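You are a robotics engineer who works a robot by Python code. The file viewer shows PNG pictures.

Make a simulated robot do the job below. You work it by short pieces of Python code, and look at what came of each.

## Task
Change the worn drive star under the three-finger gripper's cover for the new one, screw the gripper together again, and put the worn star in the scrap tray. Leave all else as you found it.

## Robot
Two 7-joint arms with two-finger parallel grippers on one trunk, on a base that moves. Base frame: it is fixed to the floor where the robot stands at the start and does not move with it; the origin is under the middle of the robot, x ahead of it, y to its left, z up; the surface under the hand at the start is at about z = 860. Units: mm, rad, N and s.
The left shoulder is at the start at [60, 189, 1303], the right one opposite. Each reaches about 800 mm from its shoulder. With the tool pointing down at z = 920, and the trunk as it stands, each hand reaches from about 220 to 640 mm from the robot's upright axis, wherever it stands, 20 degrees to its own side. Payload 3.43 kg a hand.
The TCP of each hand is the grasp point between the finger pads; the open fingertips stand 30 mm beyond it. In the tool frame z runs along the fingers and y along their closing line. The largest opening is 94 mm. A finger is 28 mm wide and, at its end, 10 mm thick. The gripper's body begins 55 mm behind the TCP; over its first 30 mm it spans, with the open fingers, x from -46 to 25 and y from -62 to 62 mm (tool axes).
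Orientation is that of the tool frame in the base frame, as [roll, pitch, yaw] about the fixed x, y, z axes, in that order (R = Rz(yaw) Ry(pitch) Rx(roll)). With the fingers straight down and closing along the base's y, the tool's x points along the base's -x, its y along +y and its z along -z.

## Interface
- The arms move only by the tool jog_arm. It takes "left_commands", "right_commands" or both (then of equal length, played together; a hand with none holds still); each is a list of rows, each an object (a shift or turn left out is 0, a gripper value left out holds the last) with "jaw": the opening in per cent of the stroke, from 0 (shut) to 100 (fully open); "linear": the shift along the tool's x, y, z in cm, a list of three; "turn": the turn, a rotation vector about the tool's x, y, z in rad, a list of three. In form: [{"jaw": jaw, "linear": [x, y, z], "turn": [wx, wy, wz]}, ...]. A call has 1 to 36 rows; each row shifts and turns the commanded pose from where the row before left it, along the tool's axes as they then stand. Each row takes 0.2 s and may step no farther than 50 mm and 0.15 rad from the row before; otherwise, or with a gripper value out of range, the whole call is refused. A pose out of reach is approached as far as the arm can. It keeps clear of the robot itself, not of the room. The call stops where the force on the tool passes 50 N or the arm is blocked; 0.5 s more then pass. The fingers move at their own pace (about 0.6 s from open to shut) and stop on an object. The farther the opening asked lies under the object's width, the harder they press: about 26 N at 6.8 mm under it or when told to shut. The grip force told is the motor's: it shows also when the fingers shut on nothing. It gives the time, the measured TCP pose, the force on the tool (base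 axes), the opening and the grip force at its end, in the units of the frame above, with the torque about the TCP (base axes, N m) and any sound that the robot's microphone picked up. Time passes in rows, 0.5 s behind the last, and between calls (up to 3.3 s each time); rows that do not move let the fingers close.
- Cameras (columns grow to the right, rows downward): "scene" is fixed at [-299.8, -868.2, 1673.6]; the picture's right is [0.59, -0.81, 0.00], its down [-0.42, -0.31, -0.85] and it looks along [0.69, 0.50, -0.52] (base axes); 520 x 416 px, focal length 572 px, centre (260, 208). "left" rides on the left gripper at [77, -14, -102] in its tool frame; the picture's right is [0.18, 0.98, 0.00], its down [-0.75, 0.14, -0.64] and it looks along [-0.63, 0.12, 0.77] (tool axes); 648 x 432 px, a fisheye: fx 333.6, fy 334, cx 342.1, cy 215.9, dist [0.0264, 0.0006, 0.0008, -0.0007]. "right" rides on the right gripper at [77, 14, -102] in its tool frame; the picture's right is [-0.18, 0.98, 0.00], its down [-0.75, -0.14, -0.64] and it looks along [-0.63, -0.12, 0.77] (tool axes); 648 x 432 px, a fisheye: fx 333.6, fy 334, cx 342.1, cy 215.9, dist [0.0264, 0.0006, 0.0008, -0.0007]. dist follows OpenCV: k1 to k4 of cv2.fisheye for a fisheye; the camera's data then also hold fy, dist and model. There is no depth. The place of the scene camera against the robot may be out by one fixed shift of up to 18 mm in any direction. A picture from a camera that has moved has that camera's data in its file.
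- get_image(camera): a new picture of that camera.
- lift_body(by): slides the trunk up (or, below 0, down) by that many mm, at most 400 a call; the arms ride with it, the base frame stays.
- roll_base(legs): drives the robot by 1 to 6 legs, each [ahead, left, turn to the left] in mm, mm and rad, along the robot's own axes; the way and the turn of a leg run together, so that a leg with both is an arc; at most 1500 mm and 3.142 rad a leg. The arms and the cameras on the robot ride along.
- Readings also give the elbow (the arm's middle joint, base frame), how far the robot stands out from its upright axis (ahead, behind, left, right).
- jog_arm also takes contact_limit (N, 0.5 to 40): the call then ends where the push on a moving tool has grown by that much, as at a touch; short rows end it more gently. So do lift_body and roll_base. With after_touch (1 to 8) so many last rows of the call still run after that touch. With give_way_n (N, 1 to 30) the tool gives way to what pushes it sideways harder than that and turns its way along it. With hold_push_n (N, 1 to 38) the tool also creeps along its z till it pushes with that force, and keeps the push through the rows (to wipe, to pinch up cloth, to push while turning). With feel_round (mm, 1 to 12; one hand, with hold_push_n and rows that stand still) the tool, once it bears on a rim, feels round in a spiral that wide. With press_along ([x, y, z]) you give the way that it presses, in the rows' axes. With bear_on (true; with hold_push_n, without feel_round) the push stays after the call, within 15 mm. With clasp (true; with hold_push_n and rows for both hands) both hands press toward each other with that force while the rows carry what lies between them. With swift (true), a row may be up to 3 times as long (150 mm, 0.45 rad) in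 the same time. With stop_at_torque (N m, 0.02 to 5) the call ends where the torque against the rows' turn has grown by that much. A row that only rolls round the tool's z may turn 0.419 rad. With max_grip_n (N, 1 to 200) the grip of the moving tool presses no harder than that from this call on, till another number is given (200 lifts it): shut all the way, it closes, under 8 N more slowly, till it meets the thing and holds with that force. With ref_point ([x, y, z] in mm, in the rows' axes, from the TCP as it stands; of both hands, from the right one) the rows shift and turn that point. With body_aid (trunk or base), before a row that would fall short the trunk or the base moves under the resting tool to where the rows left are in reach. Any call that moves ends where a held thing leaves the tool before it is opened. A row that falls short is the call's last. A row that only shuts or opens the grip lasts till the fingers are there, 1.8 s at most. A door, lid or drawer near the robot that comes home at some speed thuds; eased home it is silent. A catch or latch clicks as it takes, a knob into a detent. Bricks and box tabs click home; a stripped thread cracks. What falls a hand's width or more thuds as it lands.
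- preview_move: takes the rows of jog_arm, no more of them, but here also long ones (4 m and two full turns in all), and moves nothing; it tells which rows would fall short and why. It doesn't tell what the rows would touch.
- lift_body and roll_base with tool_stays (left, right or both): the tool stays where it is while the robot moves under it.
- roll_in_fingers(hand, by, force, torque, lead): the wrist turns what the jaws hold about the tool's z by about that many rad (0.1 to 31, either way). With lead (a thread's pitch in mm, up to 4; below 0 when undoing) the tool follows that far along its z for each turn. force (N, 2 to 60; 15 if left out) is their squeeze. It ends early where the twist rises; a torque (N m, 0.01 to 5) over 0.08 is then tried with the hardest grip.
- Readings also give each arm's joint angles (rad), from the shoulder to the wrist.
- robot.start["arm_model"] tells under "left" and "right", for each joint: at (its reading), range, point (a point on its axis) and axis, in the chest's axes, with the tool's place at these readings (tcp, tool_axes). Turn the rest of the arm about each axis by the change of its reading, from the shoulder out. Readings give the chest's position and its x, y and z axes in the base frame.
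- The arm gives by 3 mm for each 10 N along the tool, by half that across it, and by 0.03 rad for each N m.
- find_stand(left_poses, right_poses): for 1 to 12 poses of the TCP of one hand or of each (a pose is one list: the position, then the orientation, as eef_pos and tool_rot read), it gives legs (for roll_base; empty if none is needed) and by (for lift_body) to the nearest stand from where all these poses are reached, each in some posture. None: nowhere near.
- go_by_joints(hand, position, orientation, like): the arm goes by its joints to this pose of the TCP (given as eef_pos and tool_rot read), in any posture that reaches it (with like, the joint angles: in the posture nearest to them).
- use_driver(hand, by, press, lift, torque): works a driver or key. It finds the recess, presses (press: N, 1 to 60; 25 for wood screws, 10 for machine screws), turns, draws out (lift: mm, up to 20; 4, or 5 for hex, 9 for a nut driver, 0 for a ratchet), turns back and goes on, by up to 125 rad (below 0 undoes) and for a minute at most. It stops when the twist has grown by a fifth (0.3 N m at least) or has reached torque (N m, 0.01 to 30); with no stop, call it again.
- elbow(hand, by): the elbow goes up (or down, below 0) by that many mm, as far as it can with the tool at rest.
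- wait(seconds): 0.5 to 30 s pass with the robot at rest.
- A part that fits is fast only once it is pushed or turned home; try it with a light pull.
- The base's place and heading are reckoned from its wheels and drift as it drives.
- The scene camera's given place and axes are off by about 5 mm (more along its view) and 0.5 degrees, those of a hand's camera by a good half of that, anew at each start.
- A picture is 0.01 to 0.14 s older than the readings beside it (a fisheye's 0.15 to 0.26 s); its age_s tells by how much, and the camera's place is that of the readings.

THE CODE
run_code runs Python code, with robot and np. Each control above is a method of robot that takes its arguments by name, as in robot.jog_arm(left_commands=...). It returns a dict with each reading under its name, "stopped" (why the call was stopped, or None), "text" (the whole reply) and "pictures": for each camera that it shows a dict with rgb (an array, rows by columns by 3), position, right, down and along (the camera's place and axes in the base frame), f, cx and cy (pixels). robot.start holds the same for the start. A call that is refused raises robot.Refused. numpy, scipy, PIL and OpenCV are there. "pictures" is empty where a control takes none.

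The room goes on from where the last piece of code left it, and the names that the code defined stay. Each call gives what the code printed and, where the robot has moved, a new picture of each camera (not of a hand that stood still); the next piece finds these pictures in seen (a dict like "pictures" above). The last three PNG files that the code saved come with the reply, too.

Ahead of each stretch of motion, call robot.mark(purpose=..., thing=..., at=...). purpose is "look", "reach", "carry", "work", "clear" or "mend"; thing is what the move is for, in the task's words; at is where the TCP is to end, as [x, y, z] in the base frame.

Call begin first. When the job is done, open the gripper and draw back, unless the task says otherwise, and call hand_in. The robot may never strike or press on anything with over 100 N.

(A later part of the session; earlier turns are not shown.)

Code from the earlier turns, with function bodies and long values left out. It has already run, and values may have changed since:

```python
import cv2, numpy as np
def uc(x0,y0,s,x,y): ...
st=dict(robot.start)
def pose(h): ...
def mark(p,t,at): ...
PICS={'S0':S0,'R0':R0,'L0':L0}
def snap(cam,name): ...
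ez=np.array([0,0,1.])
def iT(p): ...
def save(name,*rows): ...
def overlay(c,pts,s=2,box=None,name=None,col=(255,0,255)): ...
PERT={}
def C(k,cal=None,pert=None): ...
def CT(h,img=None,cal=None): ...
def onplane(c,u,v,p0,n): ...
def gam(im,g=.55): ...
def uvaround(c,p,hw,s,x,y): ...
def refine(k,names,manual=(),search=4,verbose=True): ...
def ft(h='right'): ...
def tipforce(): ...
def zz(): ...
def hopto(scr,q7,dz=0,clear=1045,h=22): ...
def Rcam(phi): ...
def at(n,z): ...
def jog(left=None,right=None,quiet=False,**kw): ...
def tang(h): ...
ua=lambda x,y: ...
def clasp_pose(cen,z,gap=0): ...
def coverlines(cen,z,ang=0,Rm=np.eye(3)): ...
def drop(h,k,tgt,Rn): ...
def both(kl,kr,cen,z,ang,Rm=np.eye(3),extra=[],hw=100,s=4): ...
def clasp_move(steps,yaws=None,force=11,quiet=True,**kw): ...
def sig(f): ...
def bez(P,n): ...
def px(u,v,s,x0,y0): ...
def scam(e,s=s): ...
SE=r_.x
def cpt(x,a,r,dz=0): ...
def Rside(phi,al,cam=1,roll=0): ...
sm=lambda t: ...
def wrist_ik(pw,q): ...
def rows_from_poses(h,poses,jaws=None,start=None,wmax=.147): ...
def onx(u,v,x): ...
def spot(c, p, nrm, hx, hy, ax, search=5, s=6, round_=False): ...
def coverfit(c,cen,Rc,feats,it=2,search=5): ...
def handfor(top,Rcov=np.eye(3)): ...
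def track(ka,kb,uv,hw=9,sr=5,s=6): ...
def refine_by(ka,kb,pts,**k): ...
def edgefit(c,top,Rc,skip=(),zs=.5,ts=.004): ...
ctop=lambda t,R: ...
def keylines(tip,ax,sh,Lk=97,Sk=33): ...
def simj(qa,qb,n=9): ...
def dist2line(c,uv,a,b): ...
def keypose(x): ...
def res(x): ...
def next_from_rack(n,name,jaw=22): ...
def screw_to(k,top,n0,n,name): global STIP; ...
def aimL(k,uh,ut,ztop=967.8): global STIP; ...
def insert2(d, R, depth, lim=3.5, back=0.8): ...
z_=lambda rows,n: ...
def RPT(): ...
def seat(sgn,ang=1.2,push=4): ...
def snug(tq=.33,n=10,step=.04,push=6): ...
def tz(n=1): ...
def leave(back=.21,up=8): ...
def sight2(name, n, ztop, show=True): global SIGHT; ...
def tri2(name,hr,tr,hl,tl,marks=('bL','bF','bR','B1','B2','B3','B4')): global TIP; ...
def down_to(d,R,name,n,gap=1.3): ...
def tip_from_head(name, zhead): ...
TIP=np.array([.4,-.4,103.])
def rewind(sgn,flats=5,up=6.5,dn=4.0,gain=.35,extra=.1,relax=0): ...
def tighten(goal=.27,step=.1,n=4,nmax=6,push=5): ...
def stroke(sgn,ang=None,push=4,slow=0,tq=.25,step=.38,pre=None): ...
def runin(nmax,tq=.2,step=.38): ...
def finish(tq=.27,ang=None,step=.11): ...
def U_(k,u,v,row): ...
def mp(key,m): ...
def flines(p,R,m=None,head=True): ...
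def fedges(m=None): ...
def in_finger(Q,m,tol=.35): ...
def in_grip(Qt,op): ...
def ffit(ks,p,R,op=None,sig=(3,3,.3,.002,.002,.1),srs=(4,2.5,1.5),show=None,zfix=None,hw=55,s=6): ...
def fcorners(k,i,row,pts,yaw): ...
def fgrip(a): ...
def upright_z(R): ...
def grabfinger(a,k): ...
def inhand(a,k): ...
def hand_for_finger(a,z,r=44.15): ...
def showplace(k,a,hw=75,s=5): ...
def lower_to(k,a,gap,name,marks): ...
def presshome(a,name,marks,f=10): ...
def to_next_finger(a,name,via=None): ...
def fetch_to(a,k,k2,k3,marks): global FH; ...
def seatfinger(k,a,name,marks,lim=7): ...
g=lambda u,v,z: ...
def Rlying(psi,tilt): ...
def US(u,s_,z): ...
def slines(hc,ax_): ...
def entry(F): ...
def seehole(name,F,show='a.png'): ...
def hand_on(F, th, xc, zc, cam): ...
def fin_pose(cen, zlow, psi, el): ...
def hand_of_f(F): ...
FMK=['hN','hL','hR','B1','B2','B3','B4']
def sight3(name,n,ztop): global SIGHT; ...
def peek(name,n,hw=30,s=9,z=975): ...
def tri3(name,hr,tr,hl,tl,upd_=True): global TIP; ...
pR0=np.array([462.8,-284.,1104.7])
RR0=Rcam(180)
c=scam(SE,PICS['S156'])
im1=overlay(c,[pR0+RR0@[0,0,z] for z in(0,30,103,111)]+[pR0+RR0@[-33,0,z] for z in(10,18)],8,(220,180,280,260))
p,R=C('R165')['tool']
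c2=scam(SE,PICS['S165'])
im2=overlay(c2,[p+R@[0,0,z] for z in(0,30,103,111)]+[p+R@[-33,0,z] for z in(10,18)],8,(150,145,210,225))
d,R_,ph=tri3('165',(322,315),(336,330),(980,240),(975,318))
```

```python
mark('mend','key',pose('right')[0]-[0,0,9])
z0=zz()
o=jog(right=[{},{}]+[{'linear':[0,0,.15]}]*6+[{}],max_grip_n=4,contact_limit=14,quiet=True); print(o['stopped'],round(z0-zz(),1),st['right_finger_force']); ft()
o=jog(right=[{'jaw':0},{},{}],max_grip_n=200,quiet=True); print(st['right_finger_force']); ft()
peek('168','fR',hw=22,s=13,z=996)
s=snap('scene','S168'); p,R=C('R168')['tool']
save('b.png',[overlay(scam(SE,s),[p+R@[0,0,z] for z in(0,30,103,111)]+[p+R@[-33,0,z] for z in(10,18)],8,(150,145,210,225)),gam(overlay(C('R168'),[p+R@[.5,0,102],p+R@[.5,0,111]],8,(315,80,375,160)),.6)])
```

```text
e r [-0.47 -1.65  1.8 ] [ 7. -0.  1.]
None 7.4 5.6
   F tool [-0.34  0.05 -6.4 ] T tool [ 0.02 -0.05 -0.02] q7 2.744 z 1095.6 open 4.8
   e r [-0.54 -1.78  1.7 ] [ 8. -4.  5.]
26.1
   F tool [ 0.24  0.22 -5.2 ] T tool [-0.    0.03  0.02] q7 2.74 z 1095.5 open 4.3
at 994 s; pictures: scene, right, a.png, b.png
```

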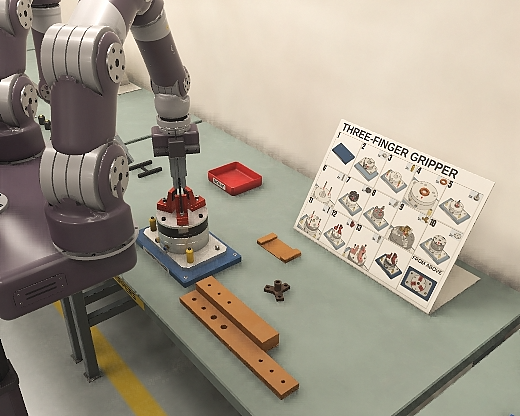

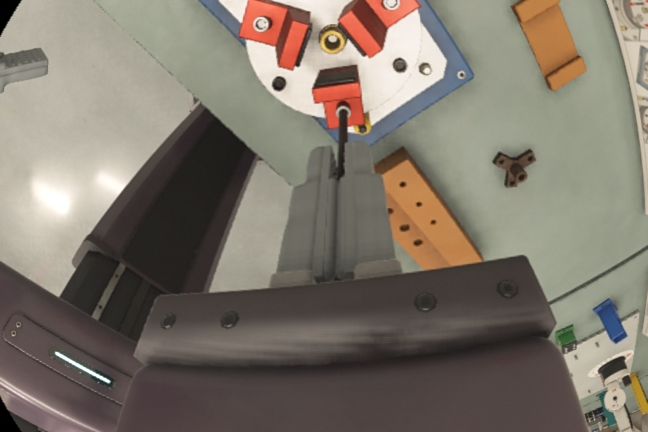

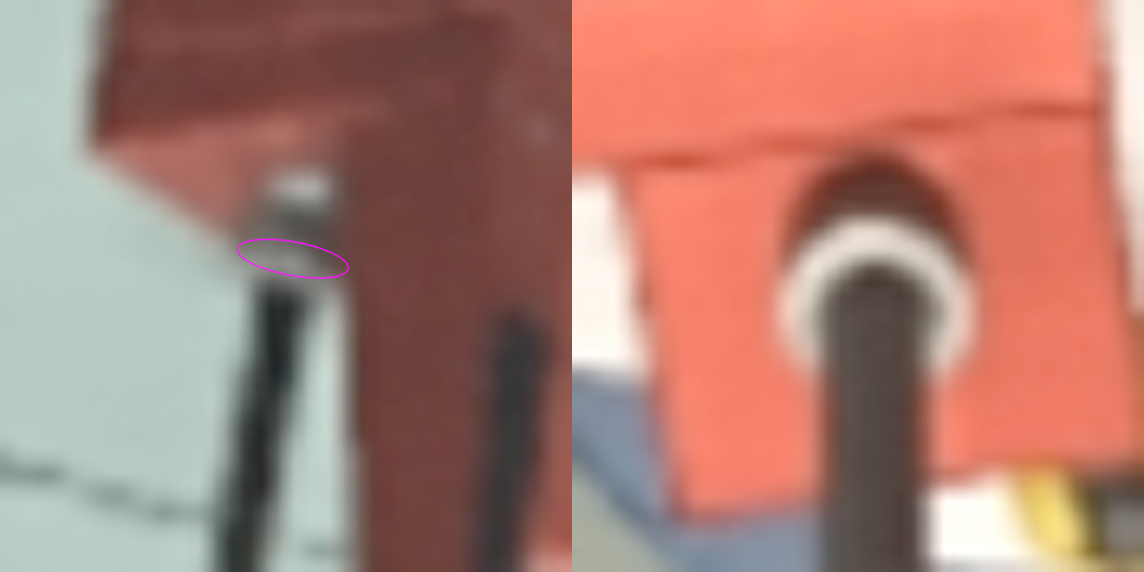

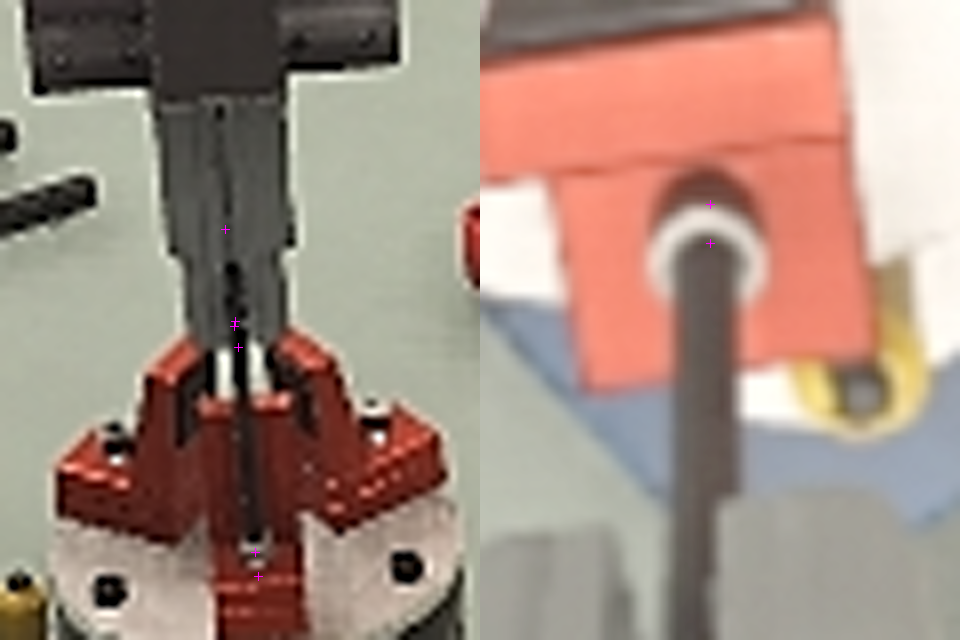

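```python
u,v=uc(315,80,8,707-480,257); t2=onplane(CT('right'),u,v,np.array([0,0,101.2]),ez); print(t2)
TIP=np.array([(t2[0]+.5)/2,(t2[1])/2,103.7]); print(TIP, zz()-TIP[2])
mark('work','finger screw',pose('right')[0]-[0,0,2])
o=runin(3)
peek('169','fR',hw=22,s=13,z=996)
```

```text
[ -0.32  -0.41 101.2 ]
[  0.09  -0.2  103.7 ] 1001.7720683501141
   e r [-0.19 -2.92 -0.7 ] [ 5. -5.  8.]
  set in: tip force [0.1 0.3 0.8] tip z 1002.0 q7 -2.573 None
  stroke 5.32 q7 2.749 tip force [-0.6  0.7 -5.2] Tz -0.01 tip z 1000.7 open 4.3 None []
   e r [-0.29 -0.2  -1.2 ] [ 0. -2. -2.]
  set in: tip force [0.1 1.2 0.3] tip z 1001.7 q7 -2.557 None
  stroke 5.31 q7 2.752 tip force [-0.5 -0.1 -3.6] Tz 0.01 tip z 1000.2 open 4.3 None []
   e r [-0.36  1.65  0.3 ] [ 4.  4. -1.]
  set in: tip force [ 0.4 -0.3 -1.5] tip z 1003.5 q7 -2.573 None
  stroke 5.34 q7 2.763 tip force [-1.6  0.5 -1.6] Tz 0.009 tip z 1000.0 open 4.3 None []
at 1017 s; pictures: scene, a.png
```

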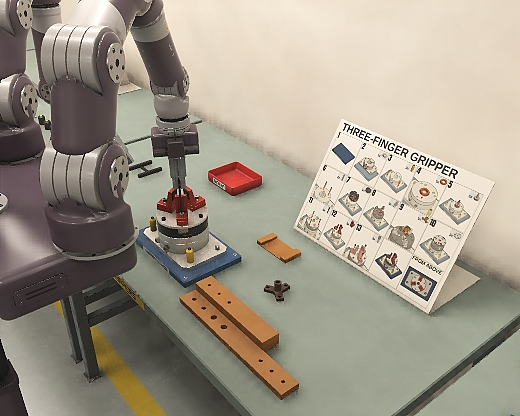

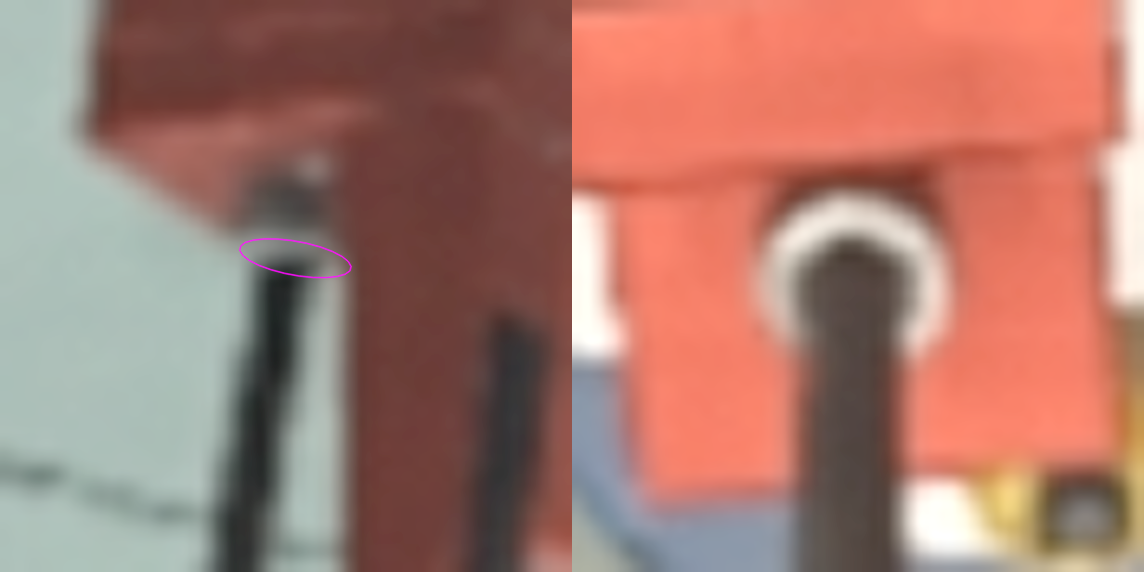

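```python
o=runin(2,tq=.21)
peek('170','fR',hw=22,s=13,z=996)
```

```text
e r [ 0.04  0.95 -0.2 ] [ 1.  1. -5.]
  set in: tip force [ 0.7  0.4 -1. ] tip z 1001.8 q7 -2.55 None
  stroke 5.29 q7 2.742 tip force [ 0.1  0.2 -1.7] Tz -0.0 tip z 998.4 open 4.3 None []
   e r [-0.34 -0.08 -0.8 ] [3. 6. 1.]
  set in: tip force [ 0.5 -0.7  0.2] tip z 1000.6 q7 -2.587 None
  stroke 2.06 q7 -0.531 tip force [0.  0.3 0.3] Tz -0.01 tip z 999.7 open 4.3 stopped in row 7 (right hand): the torque grew by the amount []
at 1031 s; pictures: scene, right, a.png
```

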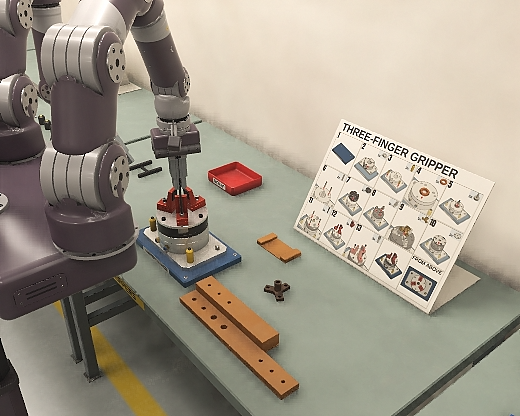

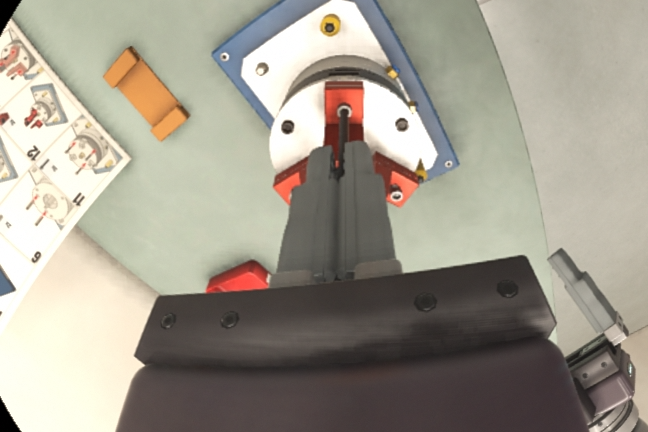

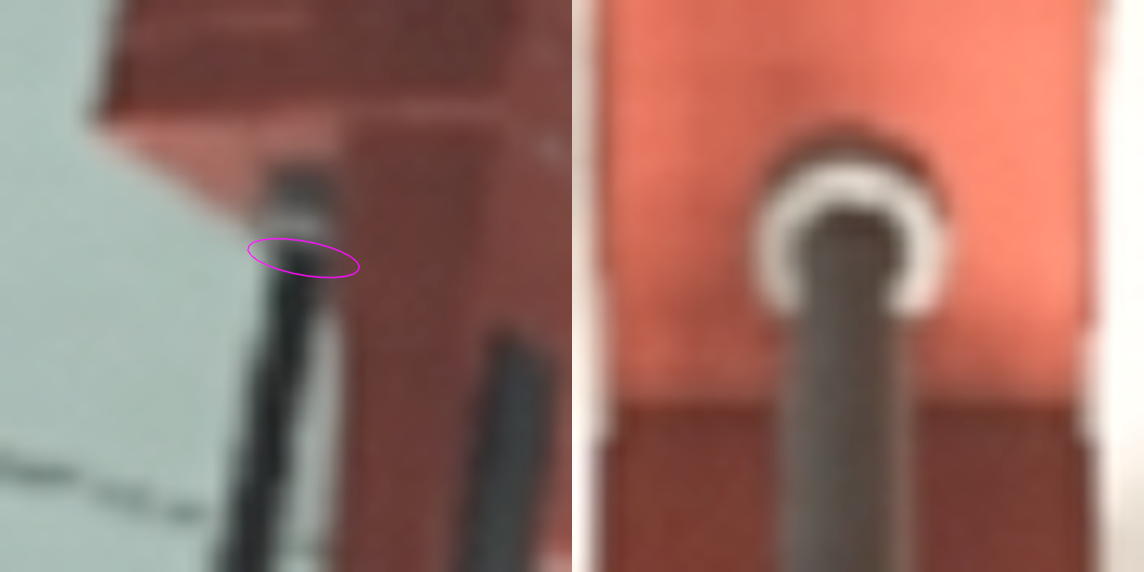

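```python
def final(tq=.29,step=.12,n=None,push=6):
    q7=st['right_joint angles'][6]; n=n or min(30,int((2.9-q7)/step))
    o=jog(right=[{'turn':[0,0,step]}]*n+[{}],hold_push_n=push,stop_at_torque=tq,quiet=True,ref_point=RPT())
    print('  final',round(st['right_joint angles'][6]-q7,2),'q7',st['right_joint angles'][6],'Tz',tz(),'tip z',round(zz()-TIP[2],1),'force',tipforce().round(1),'open',st['right_opening'],o['stopped'] and o['stopped'][:70],[l_ for l_ in o['text'].split('\n') if 'heard' in l_])
    return o
o=final()
peek('171','fR',hw=22,s=13,z=996)
```

```text
final 0.7 q7 0.169 Tz -0.09 tip z 999.8 force [0.2 0.1 0.6] open 4.4 stopped in row 7 (right hand): the torque grew by the amount asked; th []
at 1034 s; pictures: scene, right, a.png
```

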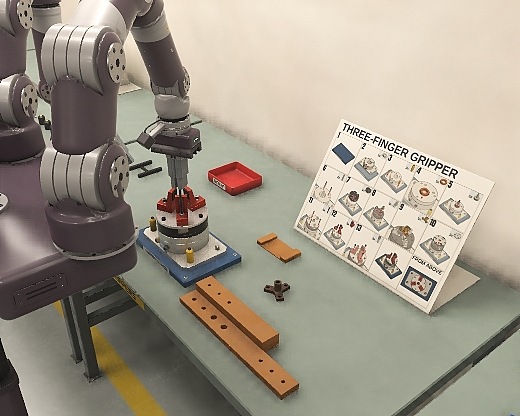

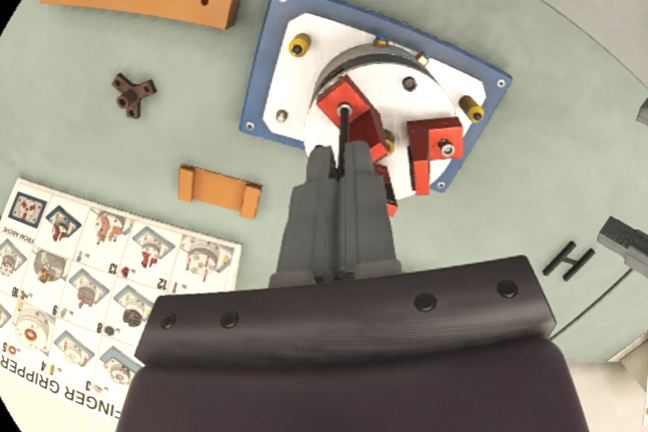

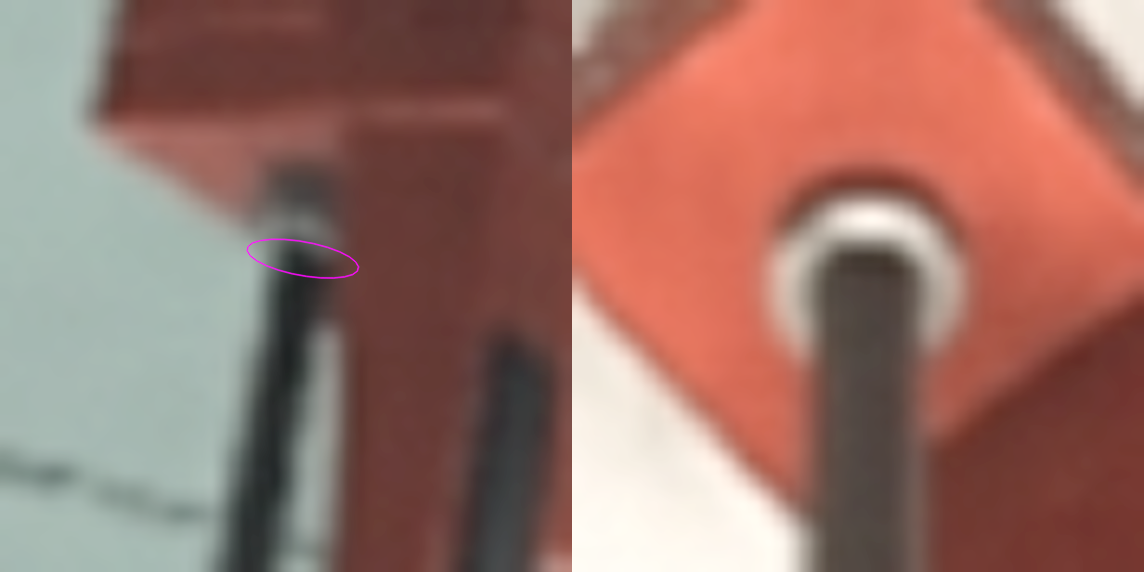

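```python
mark('clear','finger screw',pose('right')[0]+[0,0,8])
leave(back=.1,up=8)
o=hopto('fL',-2.7,dz=4.2,clear=1045,h=13); print(o['stopped'])
sight3('172','fL',997.5)
```

```text
e r [ 0.38 -3.88 -1.4 ] [ 4. -4. -8.]
out 0.01 [ 0.  -0.1 -0.5]
t 1037.5 stopped: None
  right [505.3, -16.7, 1113.2] [3.138, 0.002, 0.112] F [-0.5, 0.6, -0.8] T [-0.02, -0.03, 0.02] open 4.3 26.0 q [-0.833, 0.436, 0.463, 1.524, -0.002, 0.723, -2.695]
  > right joints allow a turn about the tool's z of: [5.585, -0.175]
   e r [ 1.76 -0.61 -2.09] [-0. -3. -1.]
None
map head - tip [ -0.44  -1.79 -12.44] lean [-1. -6.]
at 1038 s; pictures: scene, right, a.png
```

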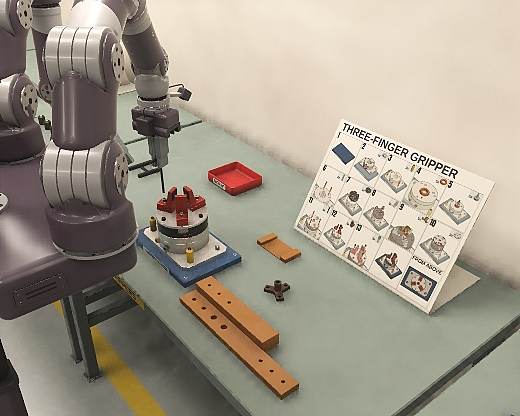

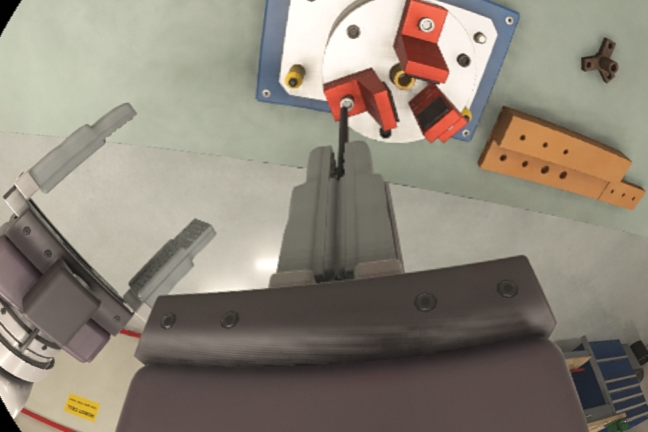

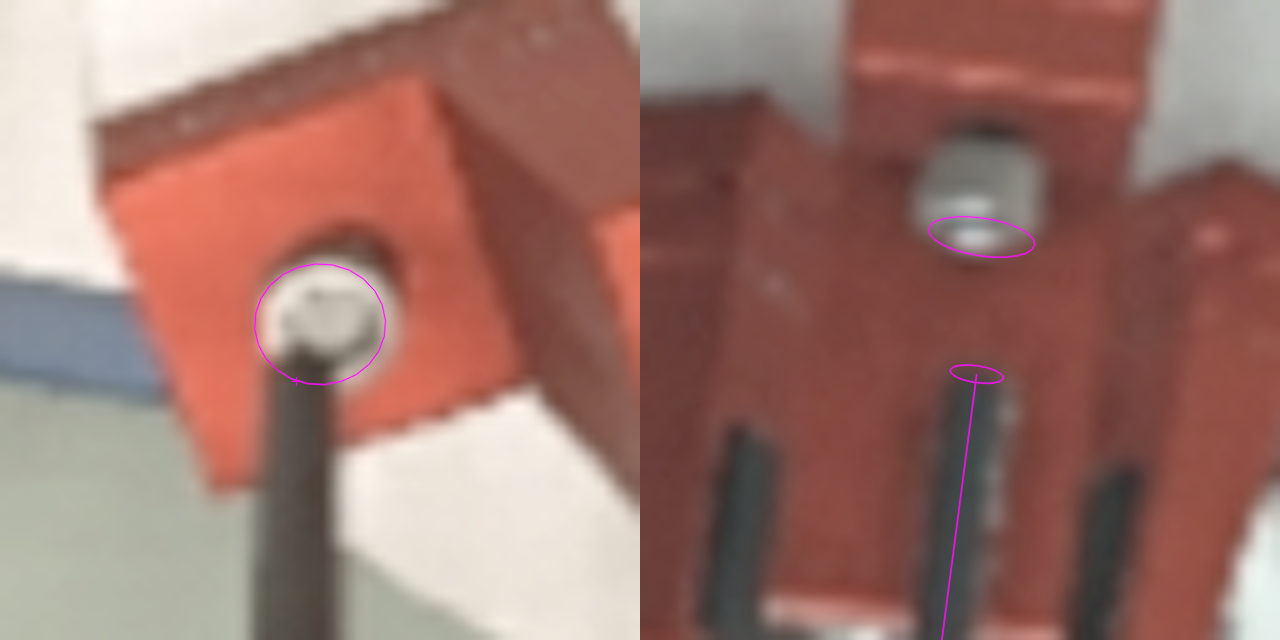

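```python
d,R_,ph=tri3('172',(329,322),(303,373),(975,232),(982,379))
down_to(d,R_,'173','fL',gap=1.5); ft()
```

```text
head [490.82 113.86 996.88] [[ 0.1  0.2]
 [ 0.2 -0. ]] tip [ 492.07  116.09 1010.13] [[-0.  -0.1]
 [-0.1  0. ]] tip in tool [  0.67   0.35 103.52] d [ -1.26  -2.23 -13.25]
   e r [ 1.39 -2.18 -0.74] [-1. -2. -3.]
   F tool [-0.45 -0.45  0.1 ] T tool [0.03 0.   0.02] q7 -2.695 z 1102.8 open 4.3
at 1039 s; pictures: scene, right, a.png
```

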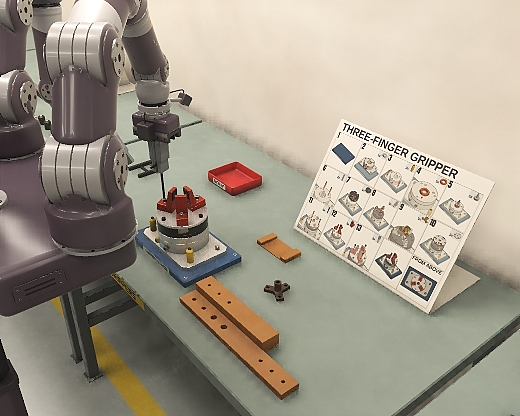

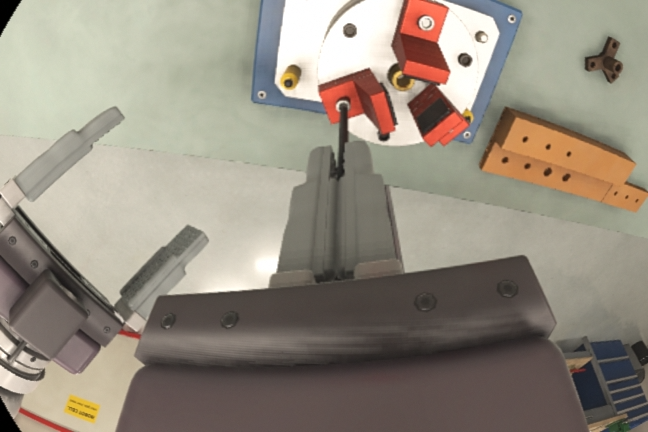

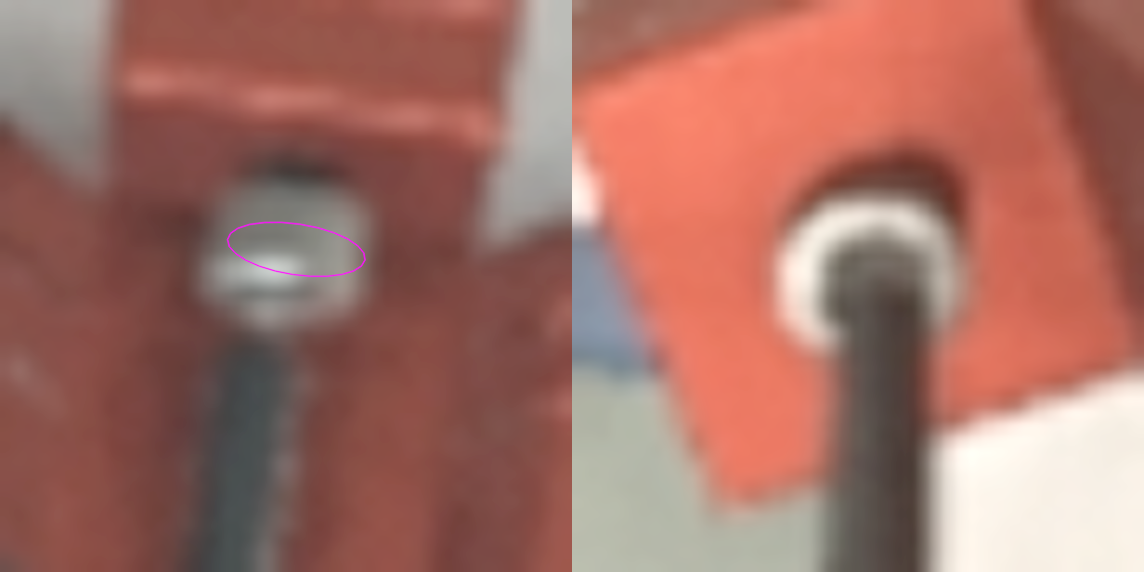

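```python
TIP=np.array([.5,0.,103.5])
mark('work','finger screw',pose('right')[0]-[0,0,9])
print(zz()-TIP[2])
o=jog(right=[{'linear':[.06,-.08,.15]}],quiet=True)
o=stroke(1,slow=9,step=.34,tq=.2)
peek('174','fL',hw=22,s=13,z=996)
```

```text
1005.5451750128177
   e r [-0.32 -1.25 -0.23] [-0. -3. -3.]
  stroke 5.44 q7 2.749 tip force [ 0.6 -0.  -2.3] Tz -0.01 tip z 1002.0 open 4.3 None []
at 1044 s; pictures: scene, right, a.png
```

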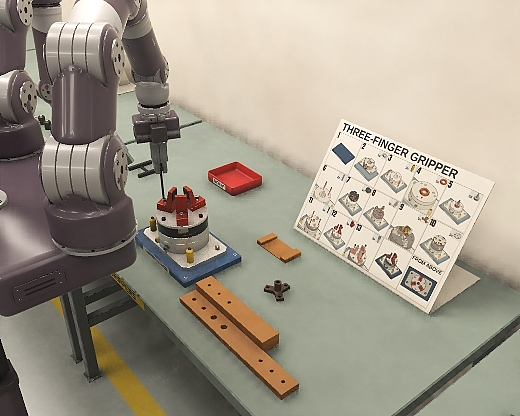

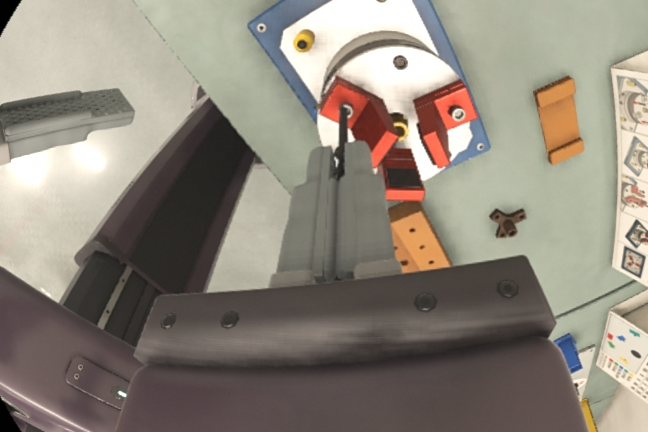

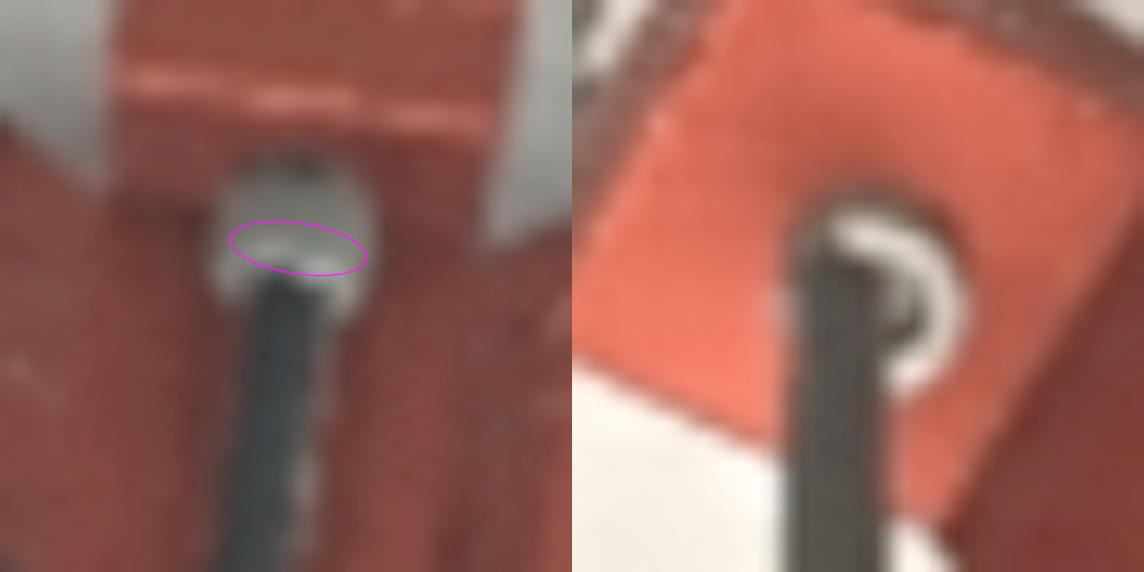

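```python
def pk(name,n,hd,tp,hw=22,s=13,z=996,ztool=None):
    # head centre and tip centre as read in the right half of a peek picture; tip level with the head
    c=C('R'+name); off=2*hw*s; zt=ztool or TIP[2]
    a=onplane(CT('right'),*uvaround(c,at(n,z),hw,s,hd[0]-off,hd[1]),np.array([0,0,zt]),ez); b=onplane(CT('right'),*uvaround(c,at(n,z),hw,s,tp[0]-off,tp[1]),np.array([0,0,TIP[2]]),ez)
    print('head in tool',a.round(2),'tip in tool',b.round(2),'d',(a-b).round(2)); return a,b
a,b=pk('174','fL',(870,300),(841,284))
TIP=np.array([b[0],b[1],103.5]); dd=a-b
ang=-5.4; n=14
rows=[{'linear':[0,0,-.25]},{'linear':[float(dd[0]/10),float(dd[1]/10),0]}]+[{'turn':[0,0,ang/n]}]*n+[{},{'linear':[0,0,.1]},{}]
mark('mend','finger screw',pose('right')[0])
o=jog(right=rows,quiet=True,ref_point=RPT()); ft()
peek('175','fL',hw=22,s=13,z=996)
```

```text
head in tool [ -0.79   1.18 103.5 ] tip in tool [  0.33  -0.1  103.5 ] d [-1.12  1.28  0.  ]
   e r [ 0.02  0.05 -1.9 ] [-3.  3.  4.]
   F tool [-0.11  0.09 -0.3 ] T tool [-0.    0.   -0.02] q7 -2.66 z 1098.3 open 4.3
at 1048 s; pictures: scene, right, a.png
```

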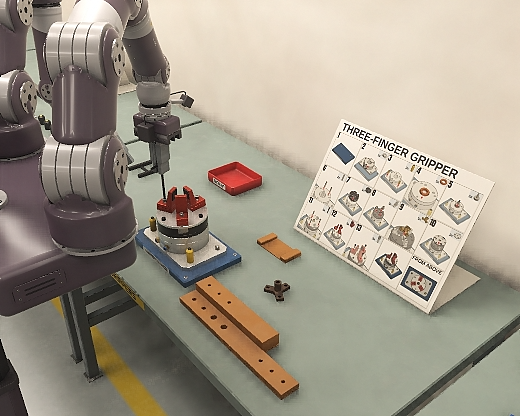

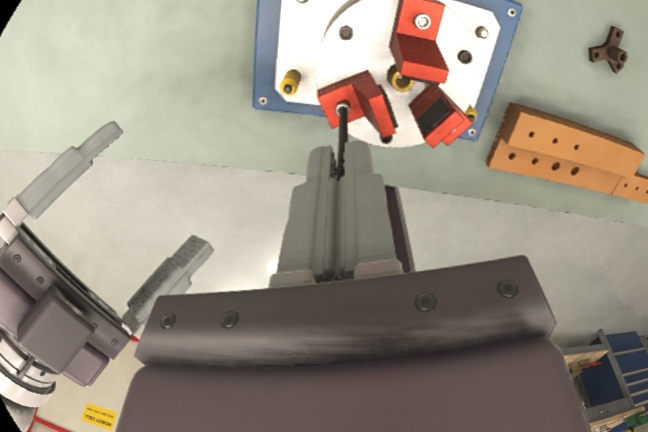

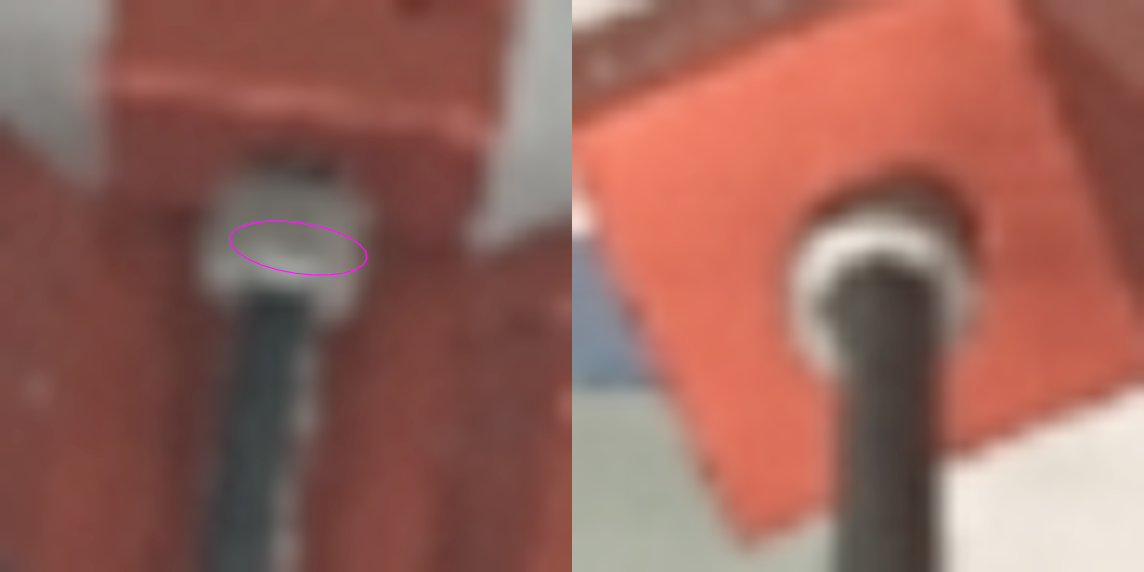

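```python
mark('work','finger screw',pose('right')[0]-[0,0,6])
print(zz()-TIP[2])
o=stroke(1,ang=1.2,slow=10,tq=.2)
peek('176','fL',hw=22,s=13,z=996)
```

```text
1001.9440606287385
  stroke 1.2 q7 -1.463 tip force [-0.1 -0.2 -4.6] Tz 0.0 tip z 1000.7 open 4.3 None []
at 1051 s; pictures: scene, right, a.png
```

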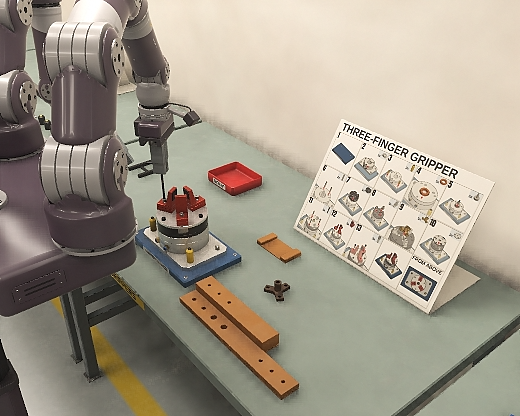

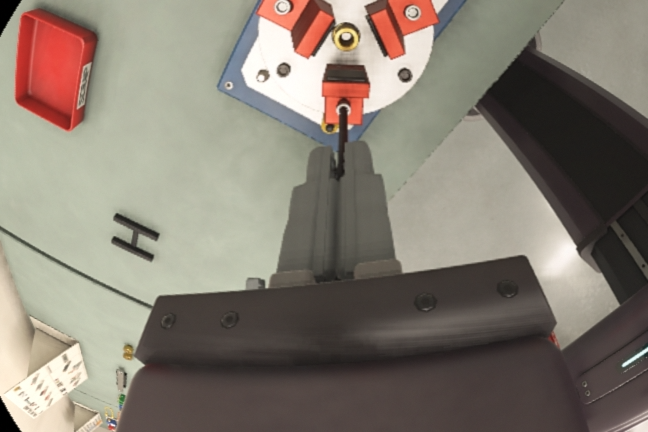

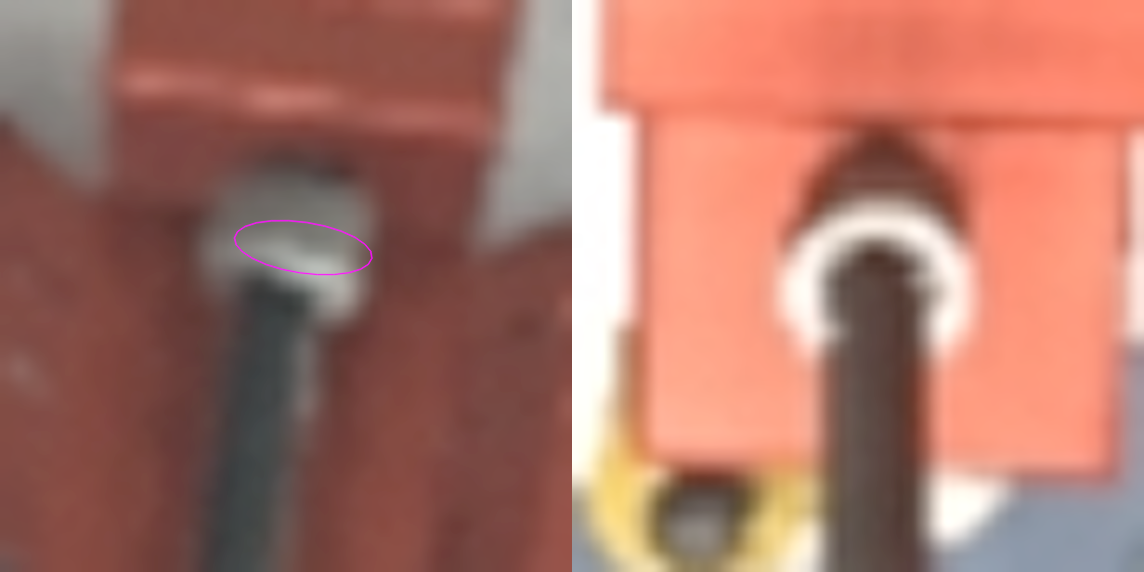

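```python
o=stroke(1,tq=.2,step=.36)
peek('177','fL',hw=22,s=13,z=996)
def keydepth(name):
    k='R'+name; refine(k,FMK,search=5,verbose=False); p,R=C(k)['tool']; print('tip by picture',iT(p+R@TIP).round(2),PERT.get(k,np.zeros(6))[:3].round(1))
for n_ in('167','169','170','171','173','174','175','176','177'): print(n_,end=' '); keydepth(n_)
```

```text
stroke 4.22 q7 2.759 tip force [-1.1 -0.2 -4. ] Tz 0.01 tip z 1000.5 open 4.3 None []
167 tip by picture [ 490.2    38.66 1000.05] [ 0.  -0.   0.3]
169 tip by picture [490.15  38.59 990.45] [0.1 0.4 0.3]
170 tip by picture [490.77  37.6  990.94] [0.3 1.  1.2]
171 tip by picture [491.37  38.06 990.08] [-0.1  0.1  0.1]
173 tip by picture [489.77 113.29 999.46] [-0.3  0.1  0.6]
174 tip by picture [489.98 115.12 995.19] [-0.  -0.4  0.3]
175 tip by picture [490.86 113.2  995.34] [0.2 0.2 0.3]
176 tip by picture [489.79 115.8  994.2 ] [0.3 1.2 0.2]
177 tip by picture [490.13 113.3  994.29] [ 0.2  0.2 -0. ]
at 1054 s; pictures: scene, right, a.png
```

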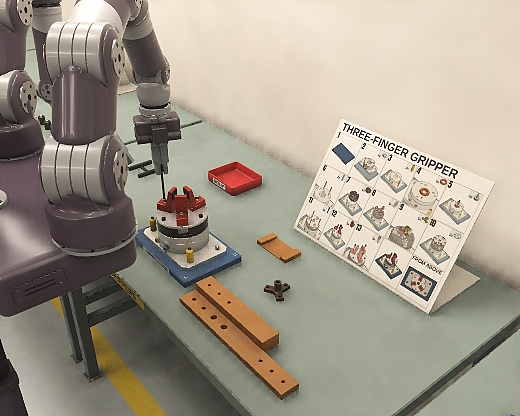

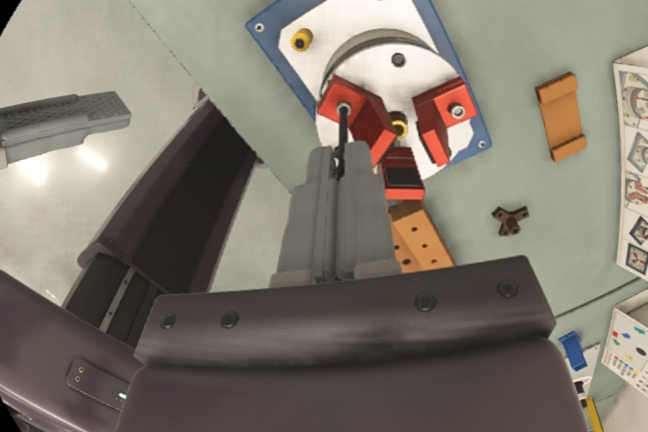

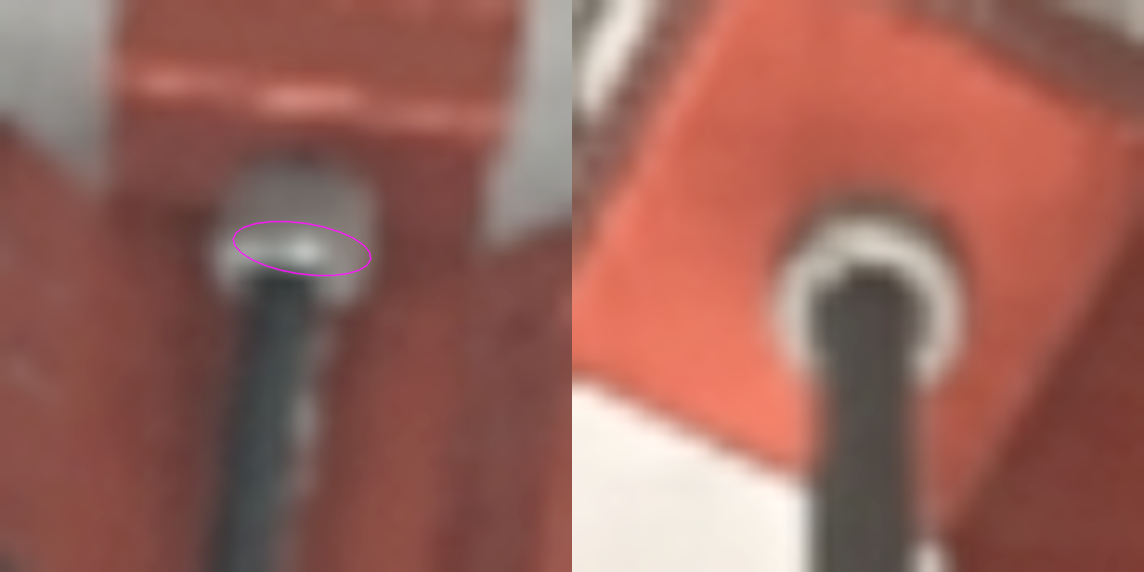

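```python
f=rewind(1,flats=4,dn=5.5,extra=.55)
o=stroke(1,slow=2,tq=.2,step=.38)
peek('178','fL',hw=22,s=13,z=996); keydepth('178')
```

```text
e r [ 0.86  1.31 -1.8 ] [ 1. -1.  1.]
  set in: tip force [ 0.2 -0.7 -0.1] tip z 1000.0 q7 -1.983 None
  stroke 4.74 q7 2.759 tip force [ 0.6 -0.1 -3.1] Tz 0.01 tip z 997.0 open 4.3 None []
tip by picture [489.6  114.56 990.01] [0.1 0.5 0.1]
at 1061 s; pictures: scene, right, a.png
```

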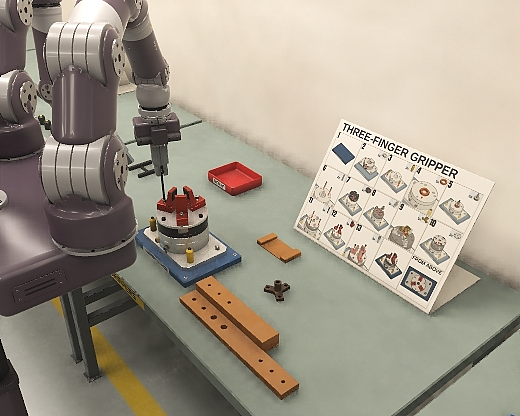

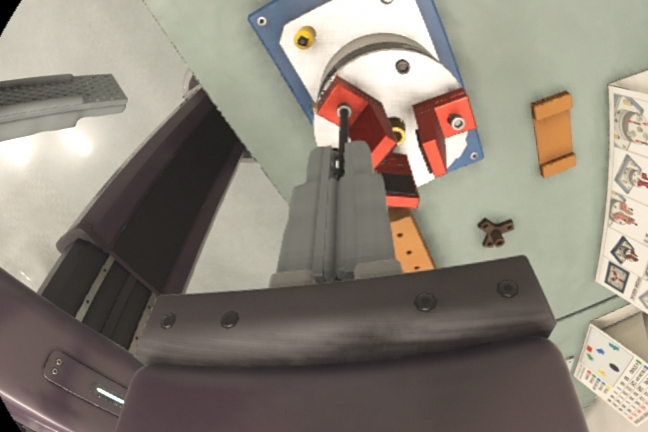

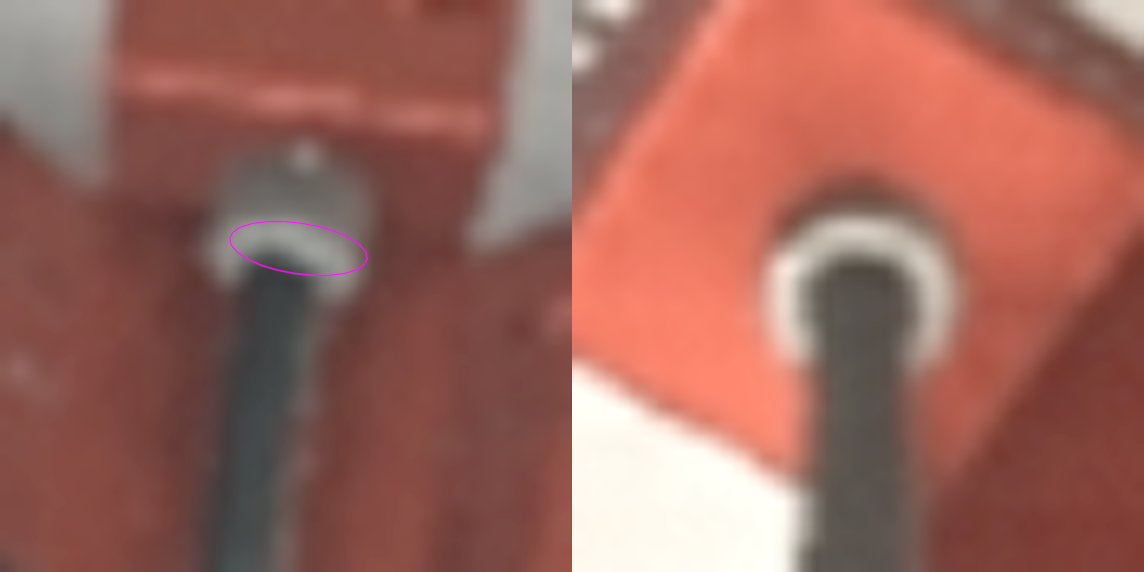

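```python
o=runin(4,tq=.21)
peek('179','fL',hw=22,s=13,z=996); keydepth('179')
```

```text
e r [ 0.31 -1.07 -1.2 ] [5. 1. 1.]
  set in: tip force [-0.   0.   0.7] tip z 998.0 q7 -2.56 None
  stroke 5.3 q7 2.742 tip force [-0.9  0.2 -2.9] Tz 0.01 tip z 995.1 open 4.3 None []
   e r [1.53 1.43 1.2 ] [-5. -0.  1.]
  set in: tip force [ 0.6 -0.8  0.1] tip z 997.3 q7 -2.569 None
  stroke 5.32 q7 2.747 tip force [ 0.5  0.1 -2.6] Tz 0.01 tip z 995.1 open 4.3 None []
   e r [ 1.13 -0.03 -0.9 ] [-6.  1.  5.]
  set in: tip force [-0.5  0.5  0.3] tip z 996.4 q7 -2.567 None
  stroke 3.01 q7 0.445 tip force [ 0.1 -0.7  1. ] Tz 0.04 tip z 995.9 open 4.3 stopped in row 10 (right hand): the torque grew by the amoun []
tip by picture [490.72 114.77 989.14] [ 0.4 -0.5 -0.2]
at 1083 s; pictures: scene, right, a.png
```

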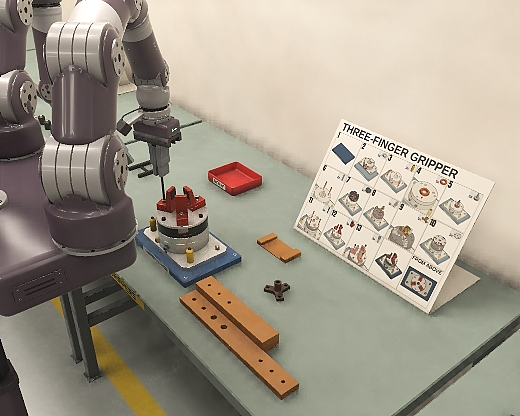

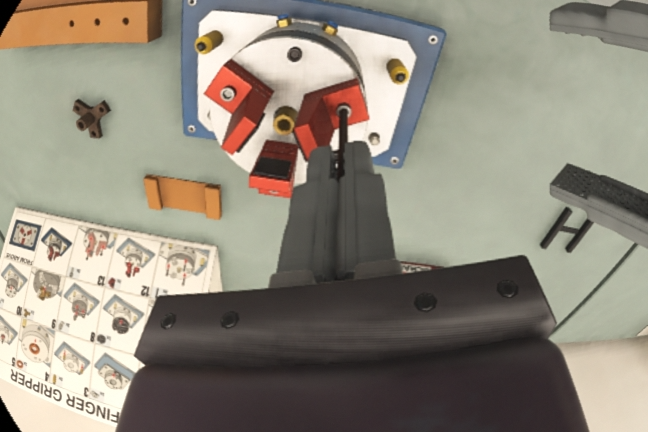

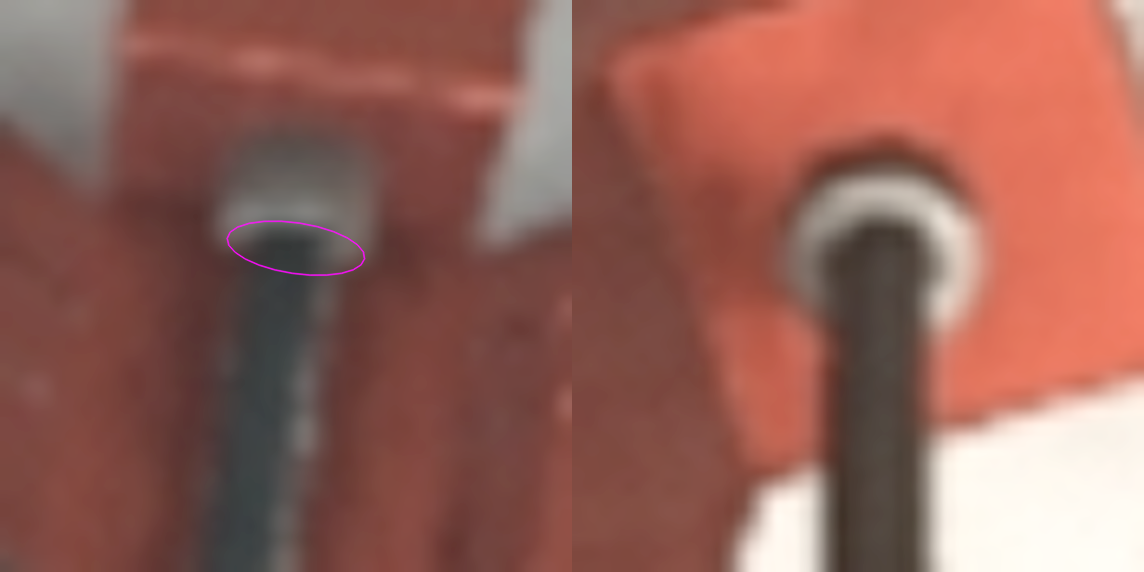

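```python
o=final(tq=.31)
peek('180','fL',hw=22,s=13,z=996); keydepth('180')
```

```text
final 0.97 q7 1.414 Tz -0.0 tip z 995.9 force [ 0.9 -0.4 -0.1] open 4.4 stopped in row 10 (right hand): the torque grew by the amount asked; t []
tip by picture [491.36 114.38 988.89] [ 0.2 -0.7  0.3]
at 1087 s; pictures: scene, right, a.png
```

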